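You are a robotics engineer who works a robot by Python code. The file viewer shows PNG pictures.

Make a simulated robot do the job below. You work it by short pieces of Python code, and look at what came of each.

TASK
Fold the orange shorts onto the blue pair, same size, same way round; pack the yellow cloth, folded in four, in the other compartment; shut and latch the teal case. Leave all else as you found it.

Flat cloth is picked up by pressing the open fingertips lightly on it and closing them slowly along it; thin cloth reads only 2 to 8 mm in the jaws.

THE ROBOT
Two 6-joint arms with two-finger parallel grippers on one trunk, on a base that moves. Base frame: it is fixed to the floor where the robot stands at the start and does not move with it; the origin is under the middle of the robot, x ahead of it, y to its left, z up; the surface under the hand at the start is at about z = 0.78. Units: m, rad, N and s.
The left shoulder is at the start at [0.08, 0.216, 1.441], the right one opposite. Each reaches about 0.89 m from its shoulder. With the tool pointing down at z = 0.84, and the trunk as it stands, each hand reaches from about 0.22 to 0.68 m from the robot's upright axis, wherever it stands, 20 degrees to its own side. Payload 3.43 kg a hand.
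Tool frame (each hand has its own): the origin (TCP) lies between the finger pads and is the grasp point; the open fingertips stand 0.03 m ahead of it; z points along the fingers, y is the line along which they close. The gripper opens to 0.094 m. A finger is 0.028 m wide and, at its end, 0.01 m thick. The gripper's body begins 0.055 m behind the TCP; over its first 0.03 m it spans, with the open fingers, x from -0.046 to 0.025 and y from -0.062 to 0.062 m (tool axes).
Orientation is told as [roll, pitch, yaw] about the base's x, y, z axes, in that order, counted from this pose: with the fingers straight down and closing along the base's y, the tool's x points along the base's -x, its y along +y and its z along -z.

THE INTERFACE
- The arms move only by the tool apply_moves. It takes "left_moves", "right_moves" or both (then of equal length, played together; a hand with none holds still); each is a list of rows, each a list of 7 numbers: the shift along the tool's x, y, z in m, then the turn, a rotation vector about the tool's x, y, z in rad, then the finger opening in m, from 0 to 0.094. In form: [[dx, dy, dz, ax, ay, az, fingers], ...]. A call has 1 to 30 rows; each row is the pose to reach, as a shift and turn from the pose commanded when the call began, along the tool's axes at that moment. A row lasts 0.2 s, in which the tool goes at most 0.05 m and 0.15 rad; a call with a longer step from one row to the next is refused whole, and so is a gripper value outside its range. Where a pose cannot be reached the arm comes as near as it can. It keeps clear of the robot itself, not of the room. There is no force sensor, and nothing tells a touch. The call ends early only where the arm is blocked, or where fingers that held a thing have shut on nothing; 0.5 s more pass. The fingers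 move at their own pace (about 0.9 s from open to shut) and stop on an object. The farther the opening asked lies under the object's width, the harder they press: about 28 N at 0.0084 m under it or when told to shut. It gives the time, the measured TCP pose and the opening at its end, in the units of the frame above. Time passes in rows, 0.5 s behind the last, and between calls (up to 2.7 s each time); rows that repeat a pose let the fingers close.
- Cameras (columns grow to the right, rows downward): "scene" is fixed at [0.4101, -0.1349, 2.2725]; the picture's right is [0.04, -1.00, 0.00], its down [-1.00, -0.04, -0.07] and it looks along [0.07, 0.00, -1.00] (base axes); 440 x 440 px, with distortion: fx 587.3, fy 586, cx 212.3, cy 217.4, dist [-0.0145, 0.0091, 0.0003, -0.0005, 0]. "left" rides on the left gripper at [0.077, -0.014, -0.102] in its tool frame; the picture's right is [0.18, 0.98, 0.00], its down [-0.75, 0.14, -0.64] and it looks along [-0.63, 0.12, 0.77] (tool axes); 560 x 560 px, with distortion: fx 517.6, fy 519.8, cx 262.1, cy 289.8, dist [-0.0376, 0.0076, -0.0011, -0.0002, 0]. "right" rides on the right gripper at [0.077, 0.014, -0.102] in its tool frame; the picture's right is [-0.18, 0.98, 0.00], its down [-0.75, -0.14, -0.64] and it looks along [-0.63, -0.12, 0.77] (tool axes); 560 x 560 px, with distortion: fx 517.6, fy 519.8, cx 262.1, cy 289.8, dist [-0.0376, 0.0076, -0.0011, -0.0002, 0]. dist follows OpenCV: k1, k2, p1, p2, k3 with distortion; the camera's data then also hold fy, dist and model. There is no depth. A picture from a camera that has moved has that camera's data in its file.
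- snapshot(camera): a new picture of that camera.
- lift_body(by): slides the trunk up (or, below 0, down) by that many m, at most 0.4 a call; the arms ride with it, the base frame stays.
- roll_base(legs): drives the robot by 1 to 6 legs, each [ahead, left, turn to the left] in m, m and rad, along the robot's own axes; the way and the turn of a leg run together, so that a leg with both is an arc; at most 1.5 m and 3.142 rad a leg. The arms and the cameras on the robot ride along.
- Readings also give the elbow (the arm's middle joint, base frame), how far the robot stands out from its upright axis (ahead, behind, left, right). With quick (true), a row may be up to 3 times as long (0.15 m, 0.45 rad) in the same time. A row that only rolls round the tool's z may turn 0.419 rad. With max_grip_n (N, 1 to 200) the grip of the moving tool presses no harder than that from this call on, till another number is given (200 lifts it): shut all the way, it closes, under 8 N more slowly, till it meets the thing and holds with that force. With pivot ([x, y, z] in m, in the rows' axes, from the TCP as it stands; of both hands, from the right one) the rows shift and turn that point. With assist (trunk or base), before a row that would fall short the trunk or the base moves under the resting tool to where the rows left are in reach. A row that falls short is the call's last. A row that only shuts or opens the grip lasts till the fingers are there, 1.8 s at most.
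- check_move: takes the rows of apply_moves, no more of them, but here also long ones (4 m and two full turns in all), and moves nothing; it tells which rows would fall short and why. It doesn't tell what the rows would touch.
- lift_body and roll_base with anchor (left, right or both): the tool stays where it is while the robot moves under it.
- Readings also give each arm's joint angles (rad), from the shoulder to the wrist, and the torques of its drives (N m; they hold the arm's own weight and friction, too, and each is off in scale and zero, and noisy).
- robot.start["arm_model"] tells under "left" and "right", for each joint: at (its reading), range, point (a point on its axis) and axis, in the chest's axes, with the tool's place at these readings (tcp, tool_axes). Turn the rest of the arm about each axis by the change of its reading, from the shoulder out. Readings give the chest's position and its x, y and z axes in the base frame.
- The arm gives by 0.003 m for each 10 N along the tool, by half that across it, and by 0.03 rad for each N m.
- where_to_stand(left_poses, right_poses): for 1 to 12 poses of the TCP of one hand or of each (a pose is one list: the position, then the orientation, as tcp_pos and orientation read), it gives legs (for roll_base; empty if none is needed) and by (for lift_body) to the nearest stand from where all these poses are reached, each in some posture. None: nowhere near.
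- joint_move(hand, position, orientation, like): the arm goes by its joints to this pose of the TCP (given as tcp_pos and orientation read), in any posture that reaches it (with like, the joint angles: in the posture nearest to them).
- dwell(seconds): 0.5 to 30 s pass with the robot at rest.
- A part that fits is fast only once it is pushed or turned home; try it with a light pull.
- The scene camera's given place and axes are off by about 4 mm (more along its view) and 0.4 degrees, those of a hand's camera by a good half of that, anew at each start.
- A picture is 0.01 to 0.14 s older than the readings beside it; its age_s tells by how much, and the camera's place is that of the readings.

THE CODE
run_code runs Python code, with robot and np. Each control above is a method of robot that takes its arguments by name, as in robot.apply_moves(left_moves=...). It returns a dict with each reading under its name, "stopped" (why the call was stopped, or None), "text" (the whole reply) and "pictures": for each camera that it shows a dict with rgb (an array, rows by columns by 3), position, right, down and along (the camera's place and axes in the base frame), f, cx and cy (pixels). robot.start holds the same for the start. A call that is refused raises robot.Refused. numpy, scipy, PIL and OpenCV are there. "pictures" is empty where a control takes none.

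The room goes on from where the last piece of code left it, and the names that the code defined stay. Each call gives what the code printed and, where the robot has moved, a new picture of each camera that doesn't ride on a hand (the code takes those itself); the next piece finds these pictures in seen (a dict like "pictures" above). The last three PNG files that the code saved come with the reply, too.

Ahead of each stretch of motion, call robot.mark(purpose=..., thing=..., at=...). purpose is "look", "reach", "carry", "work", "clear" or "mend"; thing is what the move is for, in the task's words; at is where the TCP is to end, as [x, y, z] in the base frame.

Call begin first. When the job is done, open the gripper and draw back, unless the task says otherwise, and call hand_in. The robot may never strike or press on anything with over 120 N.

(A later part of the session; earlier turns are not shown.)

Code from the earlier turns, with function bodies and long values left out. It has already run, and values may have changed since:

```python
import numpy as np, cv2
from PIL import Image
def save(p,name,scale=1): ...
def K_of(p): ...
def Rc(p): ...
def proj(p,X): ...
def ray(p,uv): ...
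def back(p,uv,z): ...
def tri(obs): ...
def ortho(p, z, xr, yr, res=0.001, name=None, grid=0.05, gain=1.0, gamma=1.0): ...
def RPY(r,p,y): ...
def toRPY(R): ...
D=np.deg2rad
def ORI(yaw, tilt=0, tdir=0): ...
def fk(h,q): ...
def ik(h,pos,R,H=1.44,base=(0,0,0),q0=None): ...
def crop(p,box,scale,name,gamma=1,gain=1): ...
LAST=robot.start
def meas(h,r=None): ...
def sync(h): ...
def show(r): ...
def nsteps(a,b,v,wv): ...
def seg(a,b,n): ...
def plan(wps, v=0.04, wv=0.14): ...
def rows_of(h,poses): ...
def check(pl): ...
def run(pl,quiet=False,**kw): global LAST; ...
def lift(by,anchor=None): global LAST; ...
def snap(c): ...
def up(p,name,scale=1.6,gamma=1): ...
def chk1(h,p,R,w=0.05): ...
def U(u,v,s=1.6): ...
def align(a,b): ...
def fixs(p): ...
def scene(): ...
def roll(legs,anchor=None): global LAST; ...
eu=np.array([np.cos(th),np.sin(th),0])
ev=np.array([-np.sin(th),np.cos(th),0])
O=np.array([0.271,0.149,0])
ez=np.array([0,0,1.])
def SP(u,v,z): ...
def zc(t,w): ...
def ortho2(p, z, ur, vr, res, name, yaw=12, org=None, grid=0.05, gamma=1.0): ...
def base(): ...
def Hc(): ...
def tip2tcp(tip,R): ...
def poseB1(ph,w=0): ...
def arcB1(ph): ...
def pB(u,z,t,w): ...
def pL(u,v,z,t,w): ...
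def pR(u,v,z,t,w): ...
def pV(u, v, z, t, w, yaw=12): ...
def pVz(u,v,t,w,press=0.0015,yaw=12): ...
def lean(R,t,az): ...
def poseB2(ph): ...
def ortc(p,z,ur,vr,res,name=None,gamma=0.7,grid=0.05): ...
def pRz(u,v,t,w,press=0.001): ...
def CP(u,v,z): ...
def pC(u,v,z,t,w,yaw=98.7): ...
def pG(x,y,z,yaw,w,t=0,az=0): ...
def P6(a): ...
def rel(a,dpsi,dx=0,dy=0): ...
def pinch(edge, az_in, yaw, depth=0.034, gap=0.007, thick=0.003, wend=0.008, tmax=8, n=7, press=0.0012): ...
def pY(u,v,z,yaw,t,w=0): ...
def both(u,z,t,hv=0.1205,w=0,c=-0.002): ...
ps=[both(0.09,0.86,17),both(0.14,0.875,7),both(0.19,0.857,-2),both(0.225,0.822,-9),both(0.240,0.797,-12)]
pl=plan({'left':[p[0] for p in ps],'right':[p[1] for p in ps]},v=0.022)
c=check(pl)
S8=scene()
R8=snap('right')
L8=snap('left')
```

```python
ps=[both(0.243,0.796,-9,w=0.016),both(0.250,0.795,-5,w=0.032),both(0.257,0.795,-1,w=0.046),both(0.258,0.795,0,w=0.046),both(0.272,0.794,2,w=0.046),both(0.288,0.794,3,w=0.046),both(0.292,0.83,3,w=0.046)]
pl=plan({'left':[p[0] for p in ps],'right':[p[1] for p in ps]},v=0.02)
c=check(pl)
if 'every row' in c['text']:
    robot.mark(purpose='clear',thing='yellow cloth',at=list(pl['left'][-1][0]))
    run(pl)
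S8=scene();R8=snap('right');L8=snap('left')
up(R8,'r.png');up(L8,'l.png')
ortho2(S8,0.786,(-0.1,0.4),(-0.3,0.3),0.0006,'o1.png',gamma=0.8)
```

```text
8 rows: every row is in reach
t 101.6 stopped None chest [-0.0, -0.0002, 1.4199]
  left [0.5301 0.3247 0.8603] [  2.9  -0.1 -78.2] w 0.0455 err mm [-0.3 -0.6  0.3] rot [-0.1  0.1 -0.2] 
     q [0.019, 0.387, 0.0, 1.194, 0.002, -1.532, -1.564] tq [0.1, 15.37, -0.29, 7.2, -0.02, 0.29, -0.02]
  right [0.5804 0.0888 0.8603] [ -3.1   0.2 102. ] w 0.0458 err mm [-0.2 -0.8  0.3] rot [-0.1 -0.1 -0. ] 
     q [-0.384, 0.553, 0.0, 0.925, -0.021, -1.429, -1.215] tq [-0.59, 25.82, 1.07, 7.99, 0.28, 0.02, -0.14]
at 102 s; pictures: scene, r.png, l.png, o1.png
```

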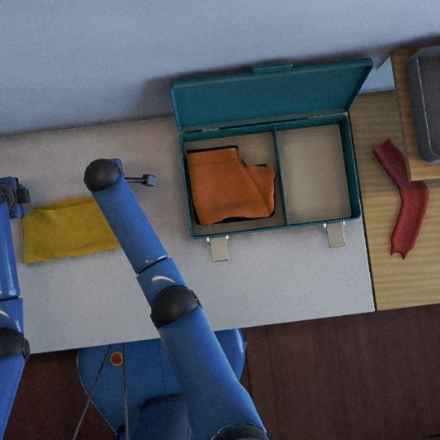

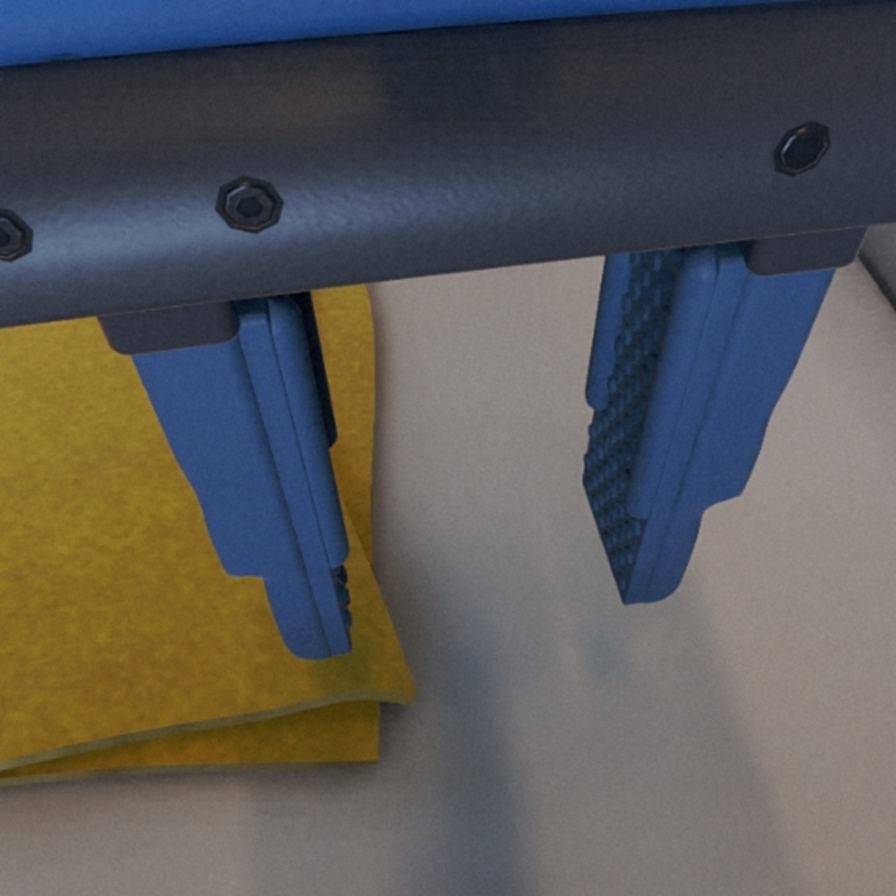

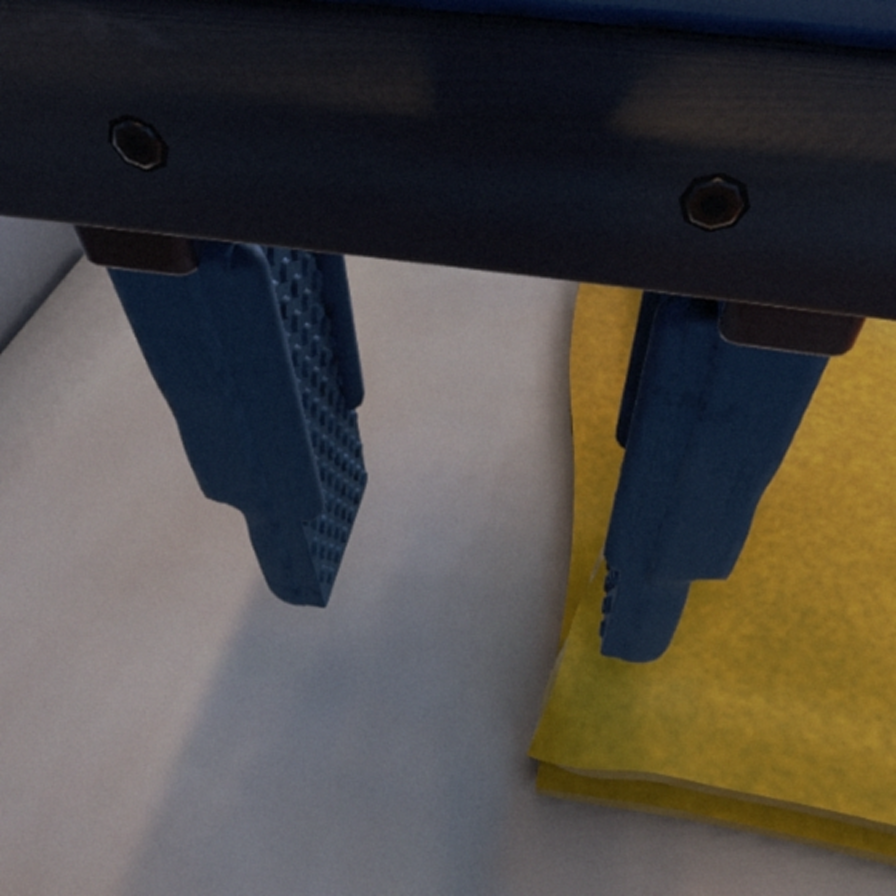

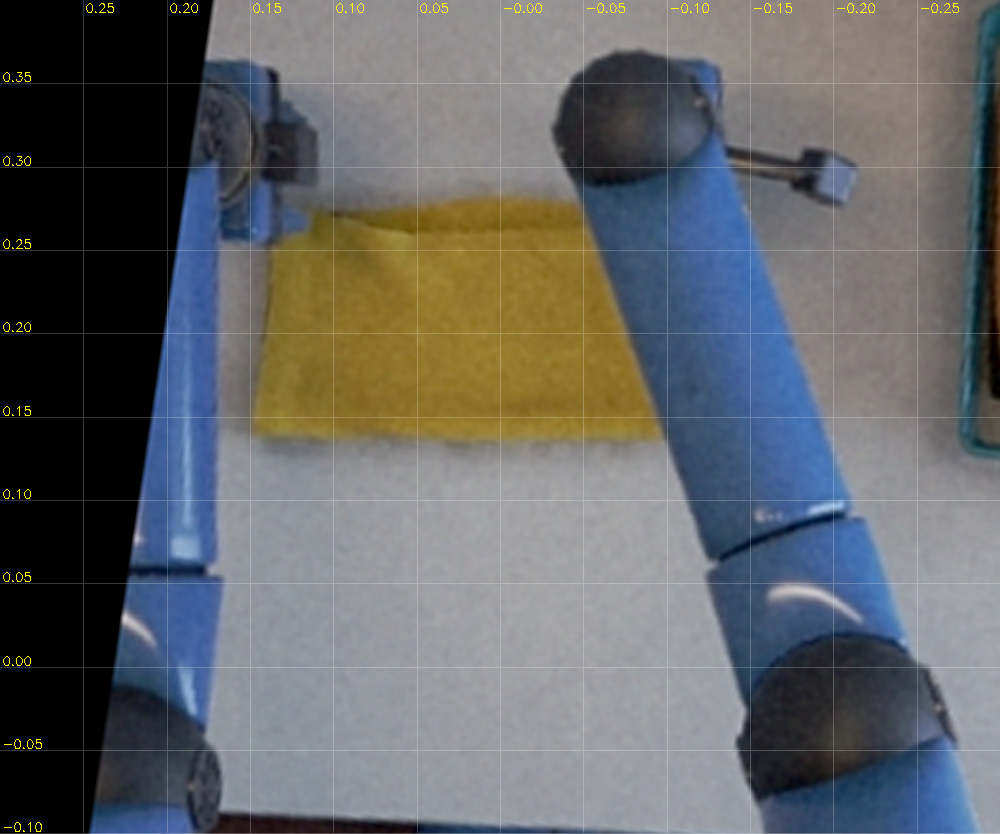

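```python
pY2=pinch(SP(0.207,0.142,0)[:2],-78,12,depth=0.034,gap=0.009,thick=0.0055,wend=0.012,tmax=12)
pl=plan({'left':[(SP(0.25,0.125,0.87),ORI(-33),0.045),(pY2[0][0]+ez*0.02,pY2[0][1],0.043)],
         'right':[((0.42,0.0,0.90),ORI(102),0.046),((0.36,-0.15,0.91),ORI(102),0.046)]})
c=check(pl)
if 'every row' in c['text']:
    robot.mark(purpose='reach',thing='yellow cloth',at=list(pY2[1][0]))
    run(pl)
S9=scene();R9=snap('right');L9=snap('left')
up(R9,'r.png')
ortho2(L9,0.785,(0.1,0.35),(0.0,0.25),0.0003,'o2.png',gamma=0.8,grid=0.02)
ortho2(S9,0.786,(0.05,0.35),(-0.2,0.2),0.0004,'o1.png',gamma=0.8)
```

```text
12 rows: every row is in reach
t 104.6 stopped None chest [0.0008, 0.0001, 1.4199]
  left [0.4461 0.3214 0.8466] [-6.6 -0.1 12. ] w 0.0425 err mm [ 0.2 -0.5 -0. ] rot [ 0.  -0.1 -0. ] 
     q [0.106, 0.169, 0.0, 1.459, 0.115, -1.635, -0.07] tq [0.12, 11.58, -0.28, 7.11, 0.13, 0.05, -0.09]
  right [ 0.3601 -0.1504  0.9098] [ -0.1  -0.2 102. ] w 0.0458 err mm [ 0.1 -0.4 -0.2] rot [ 0.2 -0.1 -0. ] 
     q [-0.01, -0.291, 0.0, 2.145, 0.003, -1.852, -1.588] tq [-0.67, 5.89, 1.09, 7.86, 0.2, -0.31, -0.17]
at 105 s; pictures: scene, r.png, o2.png, o1.png
```

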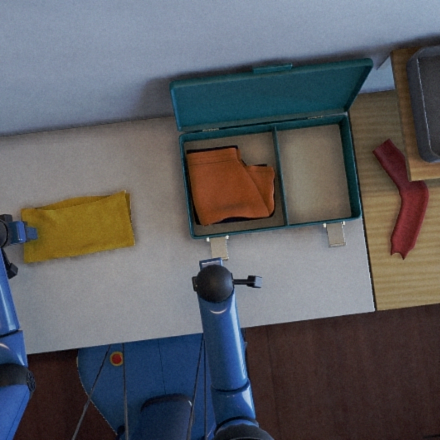

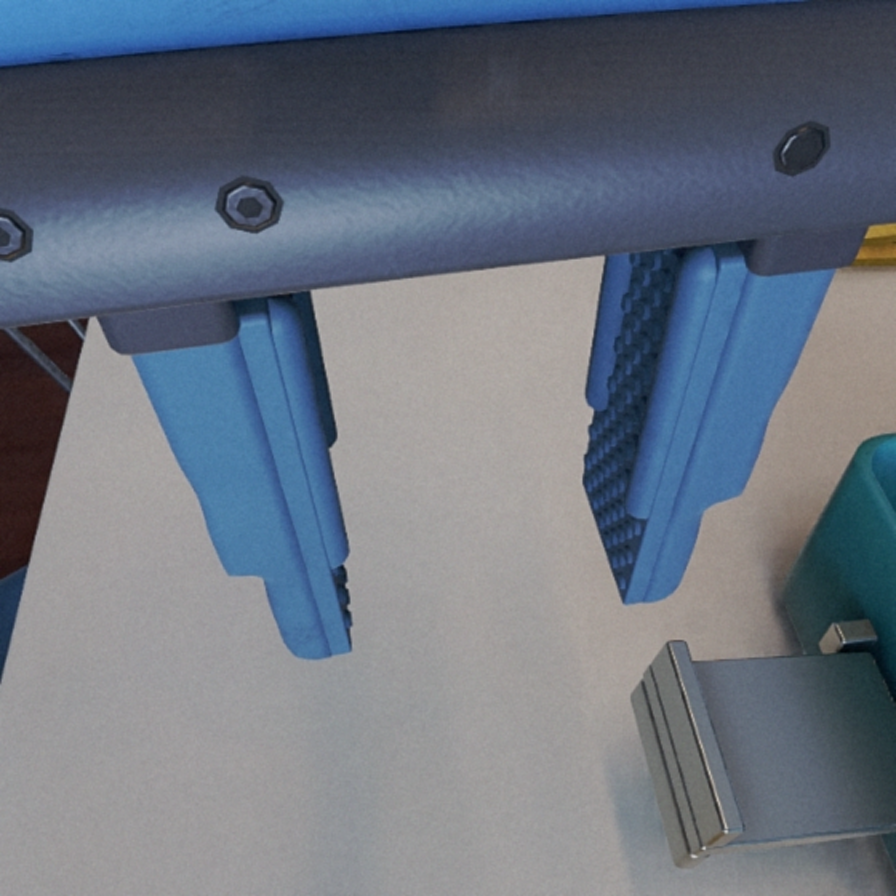

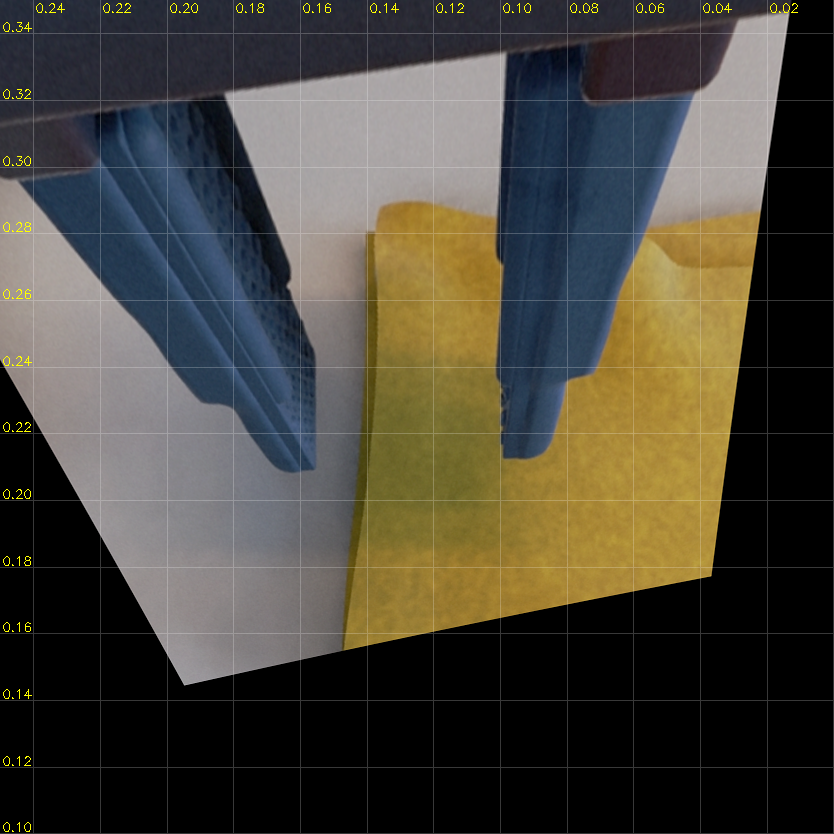

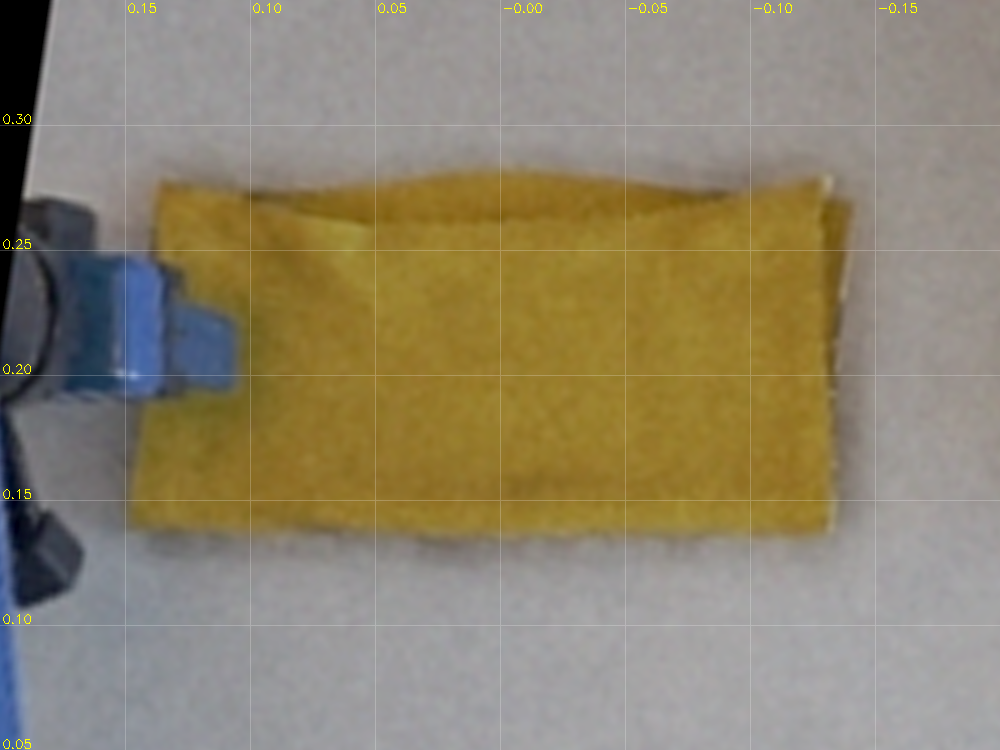

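```python
pl=plan({'left':pY2},v=0.025)
c=check(pl)
ok='every row' in c['text']
if ok:
    robot.mark(purpose='reach',thing='yellow cloth',at=list(pY2[-1][0]))
    run(pl,max_grip_n=20)
L9=snap('left');up(L9,'l0.png')
def poseY2(ph):
    v=0.006+0.107*np.cos(D(ph));z=0.786+0.016*ph/180+0.082*np.sin(D(ph))
    t=np.interp(ph,[0,40,90,120,150,180],[12,14,0,-10,-22,-30])
    return pV(0.207,v,z,t,0)
if ok and LAST['left_gripper_width']>0.006:
    pl=plan({'left':[poseY2(ph) for ph in np.arange(10,181,10)]})
    c=check(pl)
    if 'every row' in c['text']:
        robot.mark(purpose='work',thing='yellow cloth',at=list(pl['left'][-1][0]))
        run(pl)
S9=scene();L9=snap('left');up(L9,'l.png')
ortho2(S9,0.79,(0.05,0.35),(-0.2,0.2),0.0004,'o1.png',gamma=0.8)
```

```text
12 rows: every row is in reach
t 107.9 stopped None chest [-0.0007, -0.0004, 1.42]
  left [0.4497 0.3098 0.8153] [-12.   -0.2  11.8] w 0.0085 err mm [1.2 0.3 3.1] rot [ 0.  -0.2 -0.2] 
     q [0.124, 0.188, 0.0, 1.323, 0.209, -1.531, -0.108] tq [-0.87, 8.86, -0.2, 4.56, 0.31, 0.11, 0.04]
  right [ 0.3593 -0.1505  0.9102] [ -0.1  -0.2 102. ] w 0.0458 err mm [-0.7 -0.5  0.2] rot [ 0.2 -0.1 -0. ] 
     q [-0.012, -0.291, 0.0, 2.143, 0.003, -1.852, -1.587] tq [-0.16, 5.25, 1.09, 8.61, 0.3, -0.12, -0.17]
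18 rows: every row is in reach
t 112.0 stopped None chest [0.0001, -0.0001, 1.4199]
  left [0.4973 0.0783 0.8285] [29.8 -0.2 11.7] w 0.0066 err mm [-0.3 -0.3  0.5] rot [-0.2 -0.3 -0.3] 
     q [-0.658, 0.693, 0.0, 0.475, -0.398, -1.518, 0.778] tq [0.76, 17.18, -0.3, 5.9, -0.41, -0.41, -0.1]
  right [ 0.3598 -0.1503  0.91  ] [ -0.1  -0.2 102. ] w 0.0458 err mm [-0.2 -0.3  0. ] rot [ 0.2 -0.1 -0. ] 
     q [-0.012, -0.291, 0.0, 2.143, 0.003, -1.852, -1.587] tq [0.04, 6.14, 1.17, 7.91, 0.33, -0.18, -0.18]
at 112 s; pictures: scene, l0.png, l.png, o1.png
```

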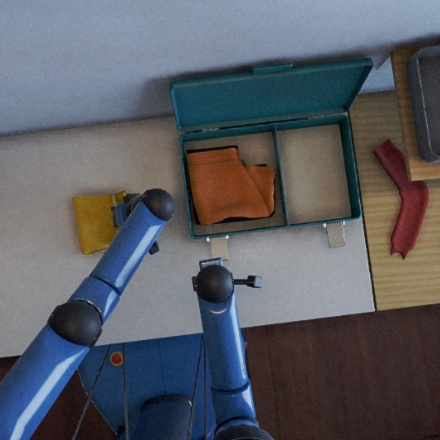

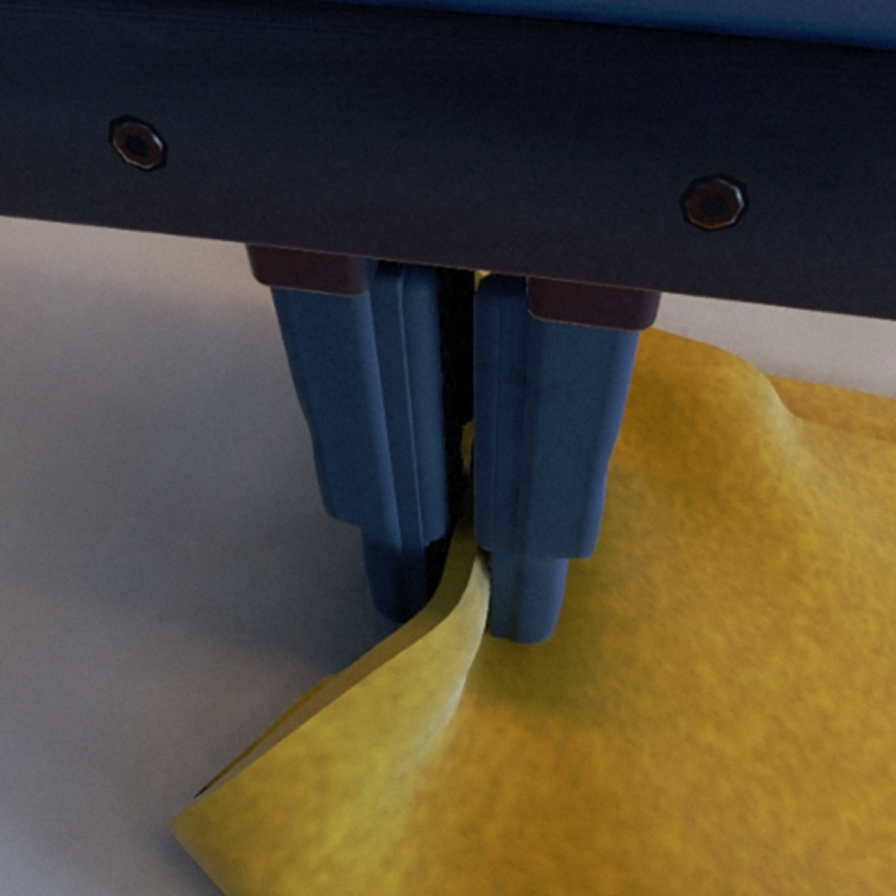

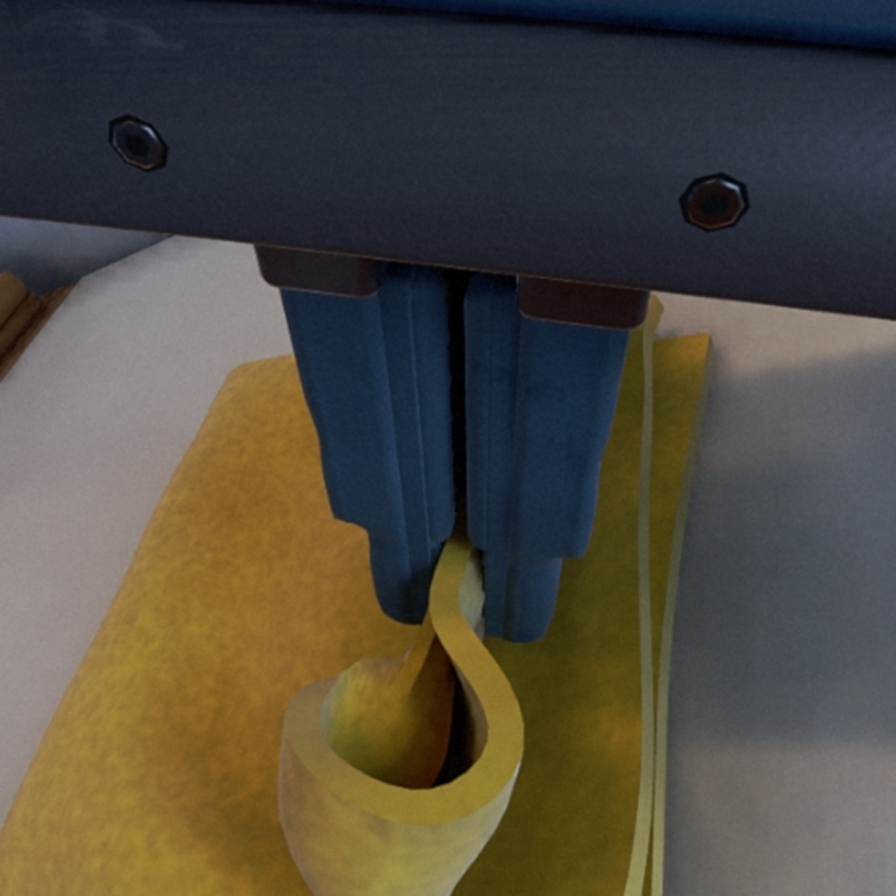

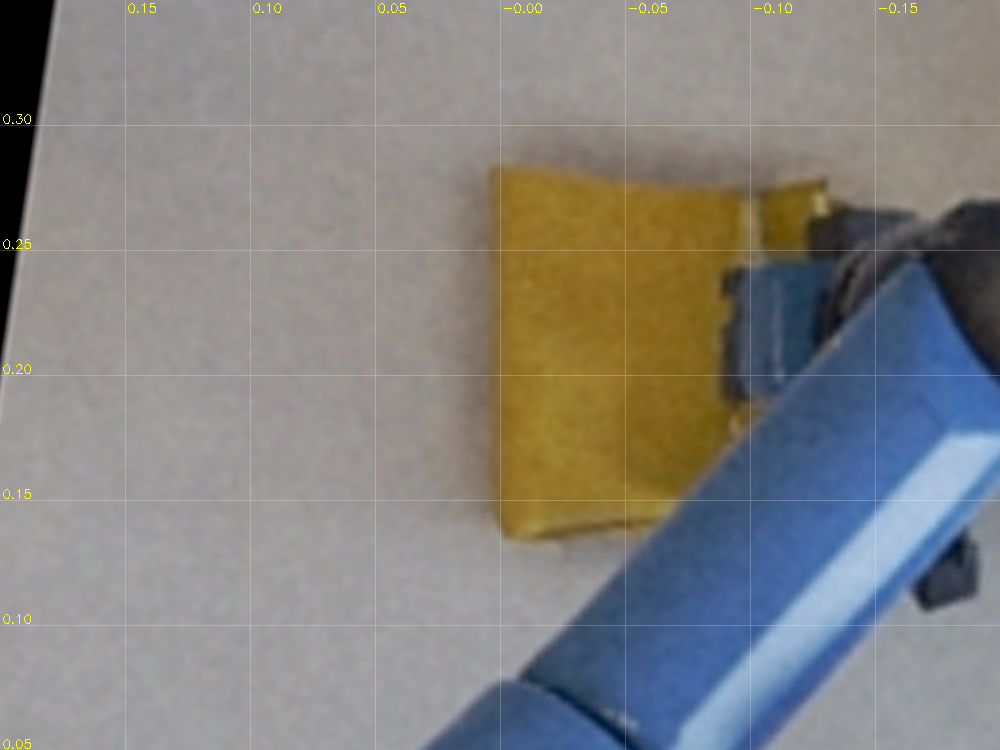

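```python
pl=plan({'left':[pV(0.207,-0.103,0.804,-27,0.02),pV(0.207,-0.108,0.806,-20,0.035),pV(0.207,-0.114,0.806,-13,0.05),pV(0.207,-0.122,0.805,-5,0.05),pV(0.207,-0.14,0.802,2,0.05),pV(0.207,-0.158,0.801,3,0.05),pV(0.207,-0.16,0.84,0,0.05)]},v=0.02)
c=check(pl)
if 'every row' in c['text']:
    robot.mark(purpose='clear',thing='yellow cloth',at=list(pl['left'][-1][0]))
    run(pl)
S9=scene();L9=snap('left');up(L9,'l.png')
ortho2(S9,0.79,(0.05,0.35),(-0.2,0.2),0.0004,'o1.png',gamma=0.8)
```

```text
8 rows: every row is in reach
t 114.0 stopped None chest [0.0001, -0.0, 1.4199]
  left [0.5064 0.0354 0.8707] [ 0.  -0.2 12. ] w 0.0497 err mm [-0.3 -0.1  0.7] rot [ 0.  -0.2  0. ] 
     q [-0.569, 0.429, 0.0, 1.162, -0.002, -1.588, 0.599] tq [-0.17, 15.71, -0.3, 7.27, -0.07, 0.06, 0.0]
  right [ 0.3597 -0.1502  0.91  ] [ -0.1  -0.2 102. ] w 0.0458 err mm [-0.3 -0.2  0. ] rot [ 0.2 -0.1 -0. ] 
     q [-0.012, -0.291, 0.0, 2.143, 0.003, -1.852, -1.587] tq [-0.31, 5.51, 1.24, 8.48, 0.31, -0.13, -0.17]
at 114 s; pictures: scene, l.png, o1.png
```

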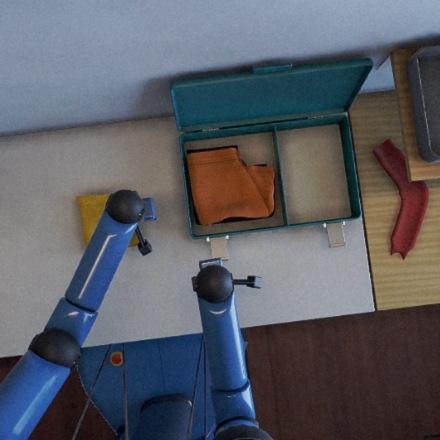

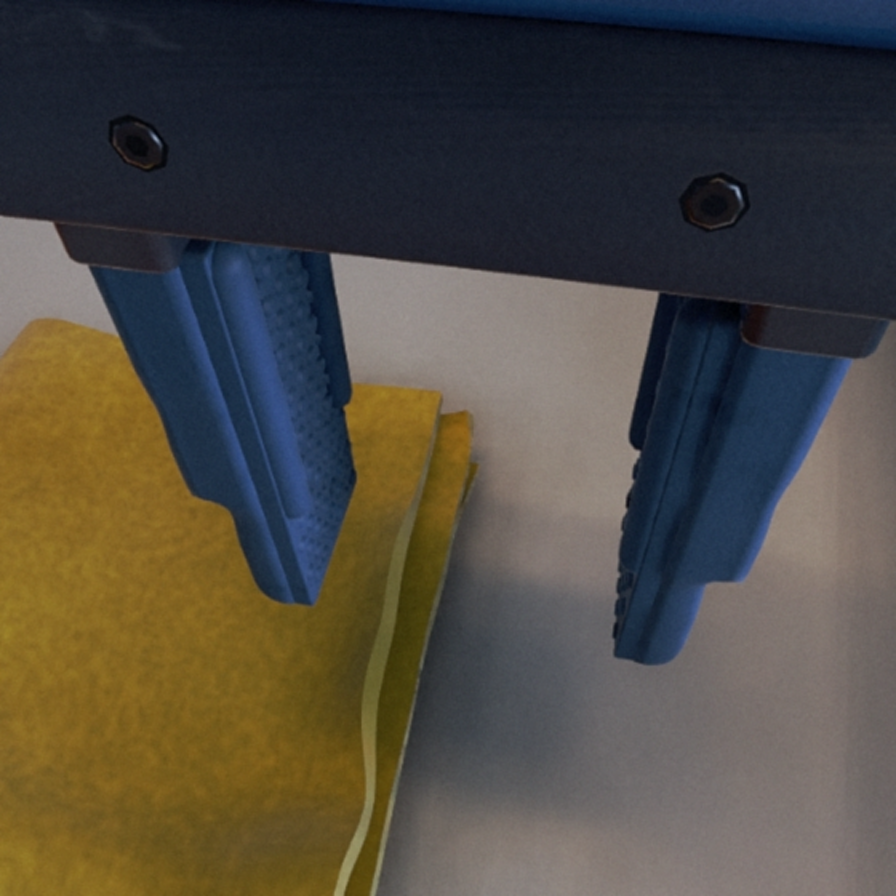

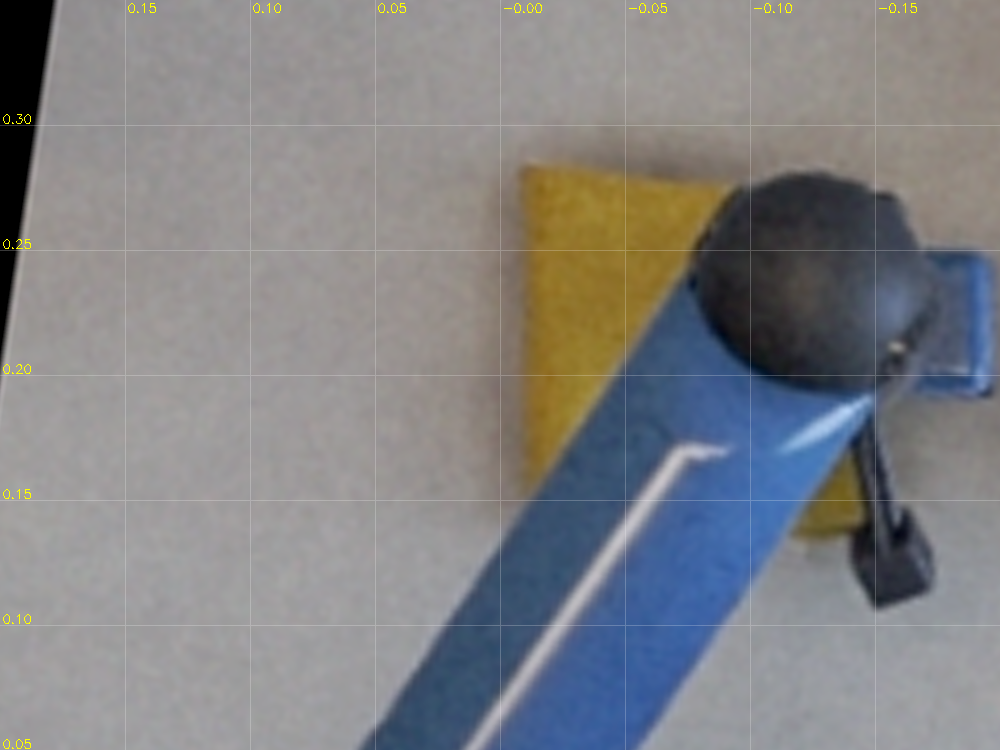

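```python
pl=plan({'left':[((0.46,0.21,0.89),ORI(8),0.06),((0.40,0.34,0.90),ORI(5),0.07)],
         'right':[((0.365,-0.06,0.90),ORI(102),0.046),pR(0.148,-0.08,0.835,11,0.046)]})
c=check(pl)
if 'every row' in c['text']:
    robot.mark(purpose='reach',thing='yellow cloth',at=list(pl['right'][-1][0]))
    run(pl)
R10=snap('right');S10=scene()
up(R10,'r.png')
Image.fromarray(np.hstack([ortho2(p,0.79,(0.08,0.33),(-0.20,0.04),0.0004,None,gamma=0.8) for p in(S10,R10)])).save('o1.png')
```

```text
10 rows: every row is in reach
t 116.9 stopped None chest [0.0004, 0.0006, 1.4199]
  left [0.4    0.34   0.8996] [-0.1  0.   4.8] w 0.0707 err mm [ 0.   0.  -0.4] rot [-0.1 -0.  -0.2] 
     q [0.126, 0.065, 0.0, 1.761, 0.0, -1.826, -0.222] tq [-0.03, 9.62, -0.19, 7.15, 0.02, 0.12, -0.01]
  right [0.4268 0.1003 0.8647] [-11.   -0.1 101.8] w 0.0458 err mm [ 0.  -0.   0.3] rot [ 0.1  0.  -0.2] 
     q [-0.639, 0.112, 0.0, 1.583, -0.108, -1.534, -0.963] tq [-0.24, 15.51, 1.31, 8.74, 0.16, 0.06, -0.21]
at 117 s; pictures: scene, r.png, o1.png
```

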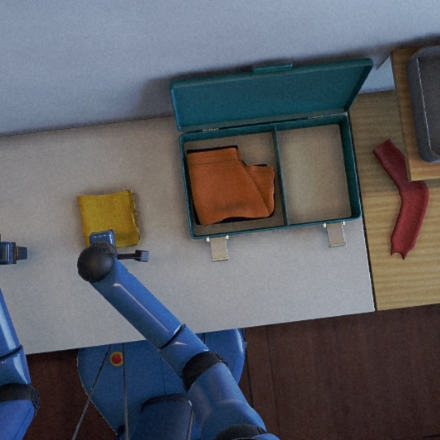

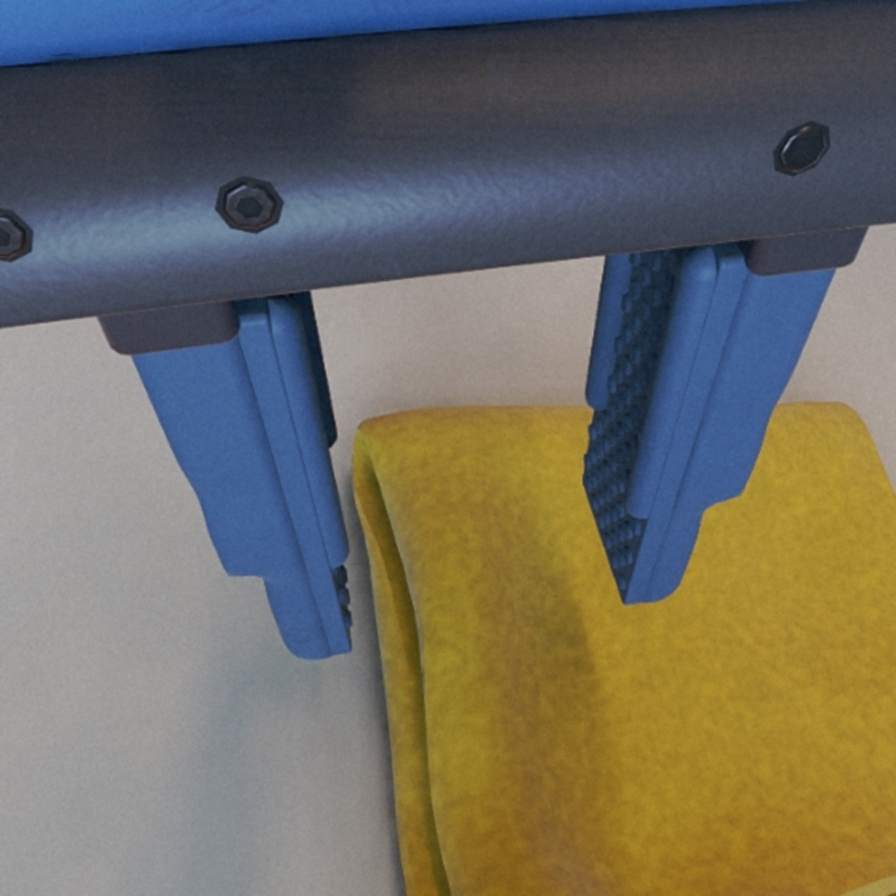

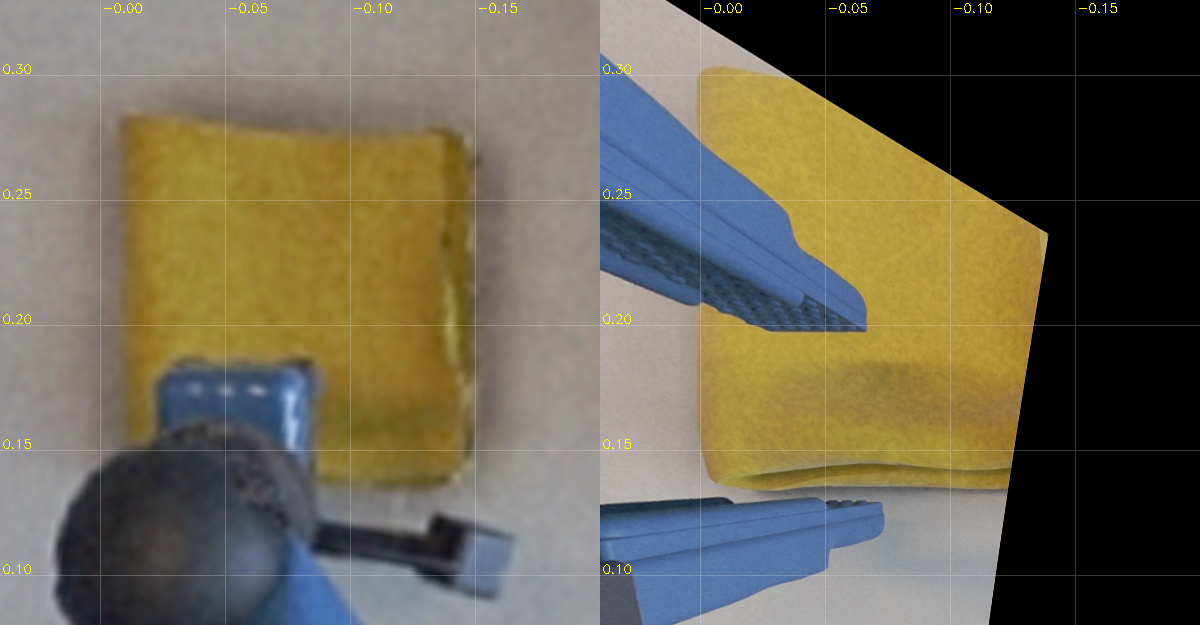

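```python
pY3=pinch(SP(0.136,-0.078,0)[:2],12,102,depth=0.038,gap=0.008,thick=0.0095,wend=0.016,tmax=20,press=0.001)
pY3[0]=(pY3[0][0]+ez*0.006,pY3[0][1],pY3[0][2])
pl=plan({'right':pY3},v=0.025)
c=check(pl)
ok='every row' in c['text']
if ok:
    robot.mark(purpose='reach',thing='yellow cloth',at=list(pY3[-1][0]))
    run(pl,max_grip_n=22)
R10=snap('right');up(R10,'r0.png');S10=scene()
ortho2(S10,0.79,(0.08,0.33),(-0.20,0.04),0.0004,'o1.png',gamma=0.8)
p,R,w=meas('right');tip=p+0.03*R[:,2]-O;print(tip@eu,tip@ev,tip[2])
```

```text
13 rows: every row is in reach
t 119.9 stopped None chest [-0.0008, -0.0001, 1.42]
  left [0.3993 0.3395 0.9001] [ 0.  -0.1  4.8] w 0.0707 err mm [-0.7 -0.5  0.1] rot [ 0.  -0.1 -0.2] 
     q [0.126, 0.065, 0.0, 1.761, 0.0, -1.826, -0.22] tq [0.28, 9.41, -0.26, 7.43, 0.01, 0.13, -0.05]
  right [0.4407 0.1059 0.8167] [-20.1  -0.3 102.1] w 0.015 err mm [0.7 0.7 3.7] rot [ 0.3 -0.   0.1] 
     q [-0.667, 0.091, 0.0, 1.428, -0.213, -1.236, -0.894] tq [0.08, 11.56, 1.11, 5.33, 0.15, -0.05, -0.22]
0.16734549968650692 -0.07728172440160544 0.7885294717729482
at 120 s; pictures: scene, r0.png, o1.png
```

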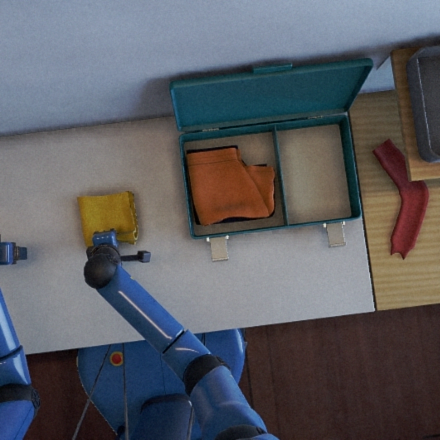

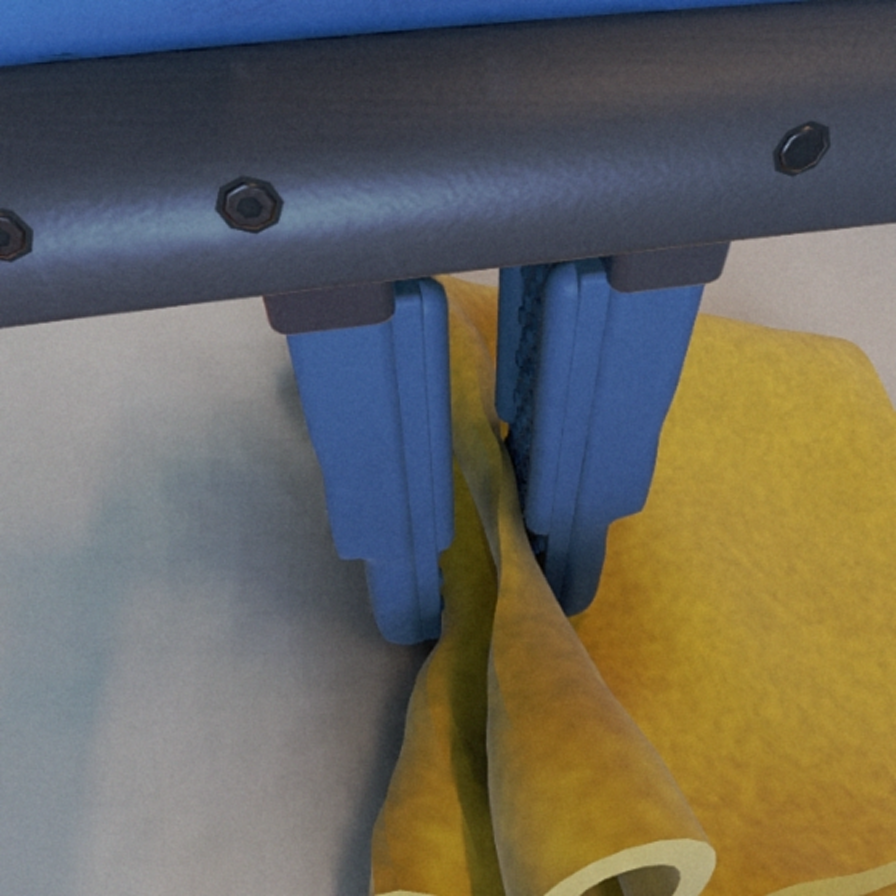

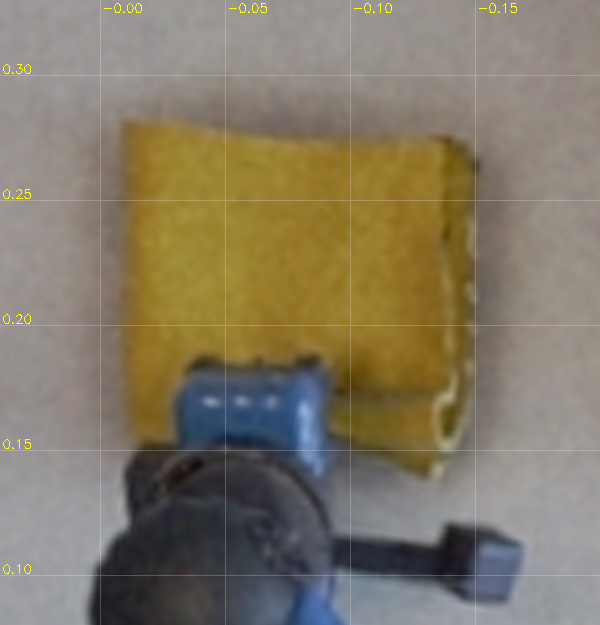

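```python
ortc(S10,0.85,(0.36,0.74),(-0.62,-0.36),0.0004,'o2.png',grid=0.02)
wr=[pR(0.171,-0.077,0.805,20,0),pR(0.185,-0.077,0.84,23,0),pR(0.215,-0.08,0.89,28,0),pR(0.235,-0.10,0.96,30,0),pR(0.24,-0.17,1.01,30,0),
    pC(0.585,-0.25,1.015,26,0),pC(0.61,-0.43,1.01,18,0),pC(0.625,-0.486,0.99,12,0),pC(0.63,-0.486,0.95,8,0)]
pl=plan({'right':wr},v=0.032)
c=check(pl)
if 'every row' in c['text']:
    robot.mark(purpose='carry',thing='yellow cloth',at=list(pC(0.526,-0.486,0.805,20,0)[0]))
    run(pl)
R11=snap('right');S11=scene()
up(R11,'r.png')
crop(S11,(200,70,400,270),5,'o1.png',0.8)
```

```text
28 rows: every row is in reach
t 126.5 stopped None chest [0.0006, -0.0, 1.4199]
  left [0.4002 0.3396 0.8997] [0.  0.  4.8] w 0.0707 err mm [ 0.2 -0.4 -0.3] rot [ 0.   0.  -0.2] 
     q [0.126, 0.065, 0.0, 1.761, 0.0, -1.826, -0.22] tq [0.28, 9.42, -0.26, 7.35, 0.01, 0.13, -0.05]
  right [ 0.6916 -0.3857  0.9799] [-8.  -0.1 98.8] w 0.0134 err mm [-0.5  0.   0.2] rot [ 0.1 -0.   0.1] 
     q [0.518, 0.691, 0.0, 1.054, 0.068, -1.623, -2.056] tq [-0.24, 28.22, 1.34, 8.57, 0.34, -0.06, -0.14]
at 127 s; pictures: scene, o2.png, r.png, o1.png
```

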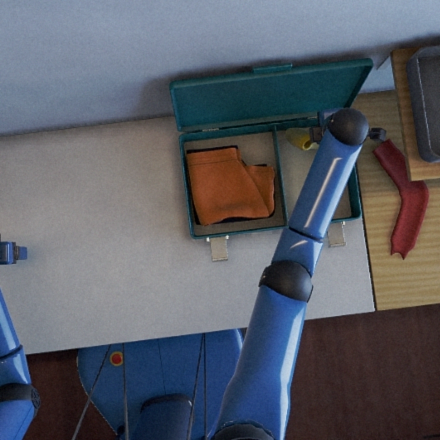

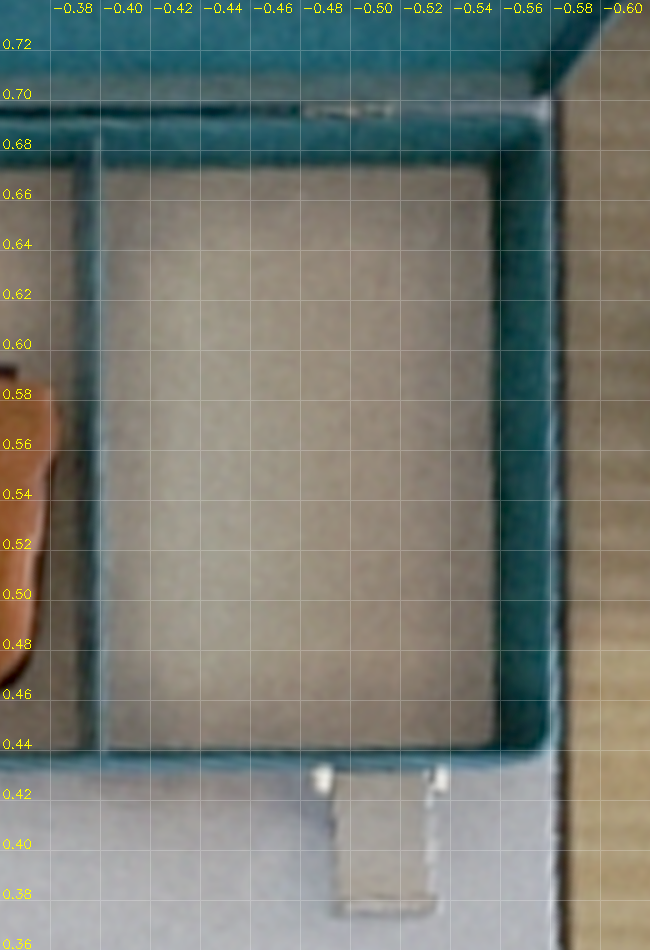

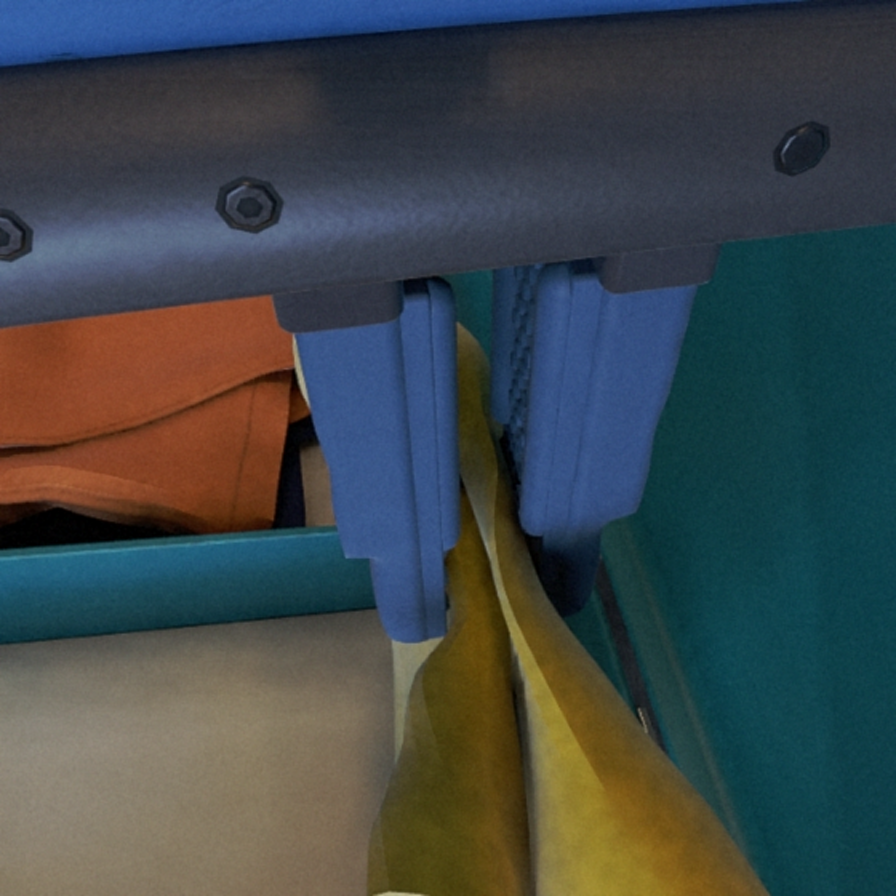

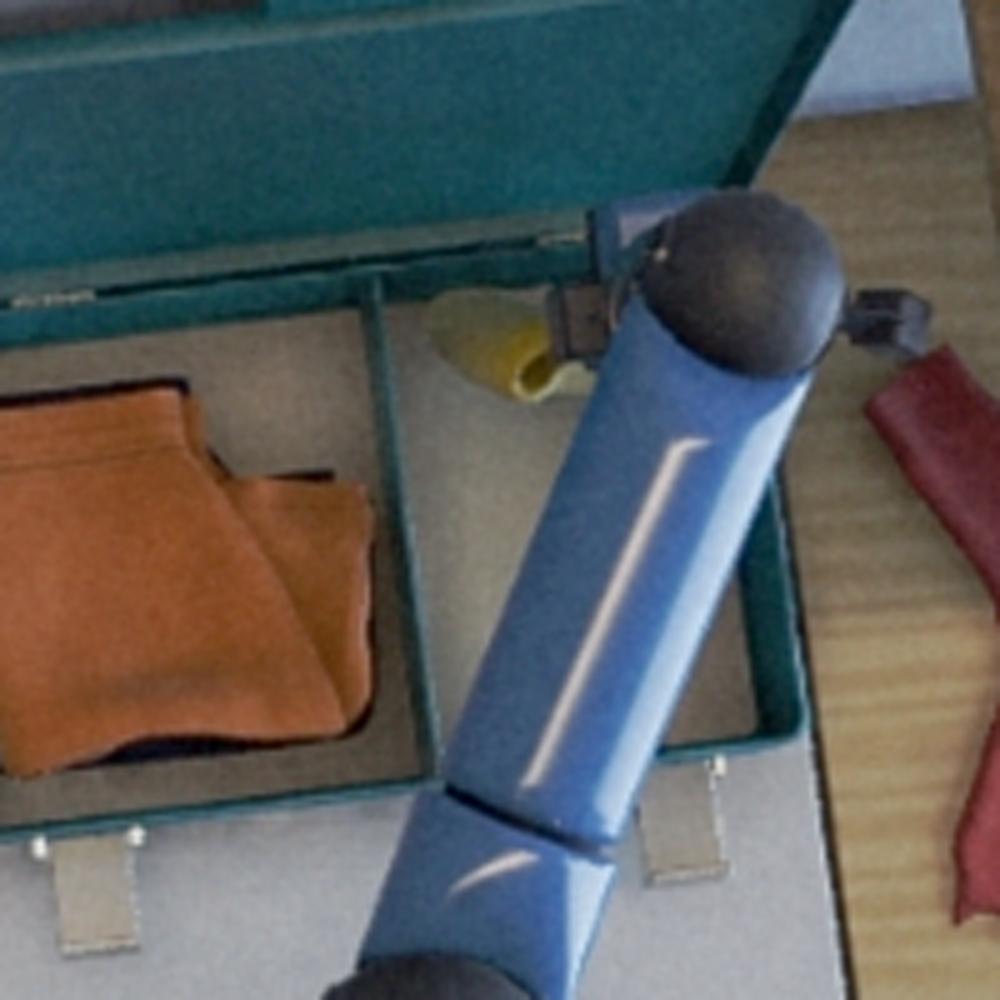

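```python
wr=[pC(0.63,-0.486,0.925,12,0),pC(0.61,-0.486,0.902,19,0),pC(0.575,-0.486,0.872,27,0),pC(0.542,-0.486,0.84,30,0),pC(0.522,-0.486,0.812,26,0)]
pl=plan({'right':wr},v=0.018)
c=check(pl)
if 'every row' in c['text']:
    run(pl)
R11=snap('right');S11=scene()
up(R11,'r.png',gamma=0.8)
ortc(S11,0.80,(0.38,0.74),(-0.62,-0.26),0.0004,'o1.png')
```

```text
12 rows: every row is in reach
t 129.7 stopped None chest [0.0002, -0.0001, 1.42]
  left [0.3999 0.3396 0.8999] [0.  0.  4.8] w 0.0707 err mm [-0.1 -0.4 -0.1] rot [ 0.   0.  -0.2] 
     q [0.126, 0.065, 0.0, 1.761, 0.0, -1.826, -0.22] tq [0.23, 9.37, -0.29, 7.28, 0.0, 0.14, -0.04]
  right [ 0.5761 -0.4039  0.8392] [-26.2   0.   98.8] w 0.0133 err mm [-0.4 -0.5  0.2] rot [ 0.  -0.2  0.1] 
     q [0.716, 0.216, 0.0, 1.311, 0.309, -1.182, -2.328] tq [-0.24, 18.18, 1.16, 8.62, 0.53, 0.23, -0.15]
at 130 s; pictures: scene, r.png, o1.png
```

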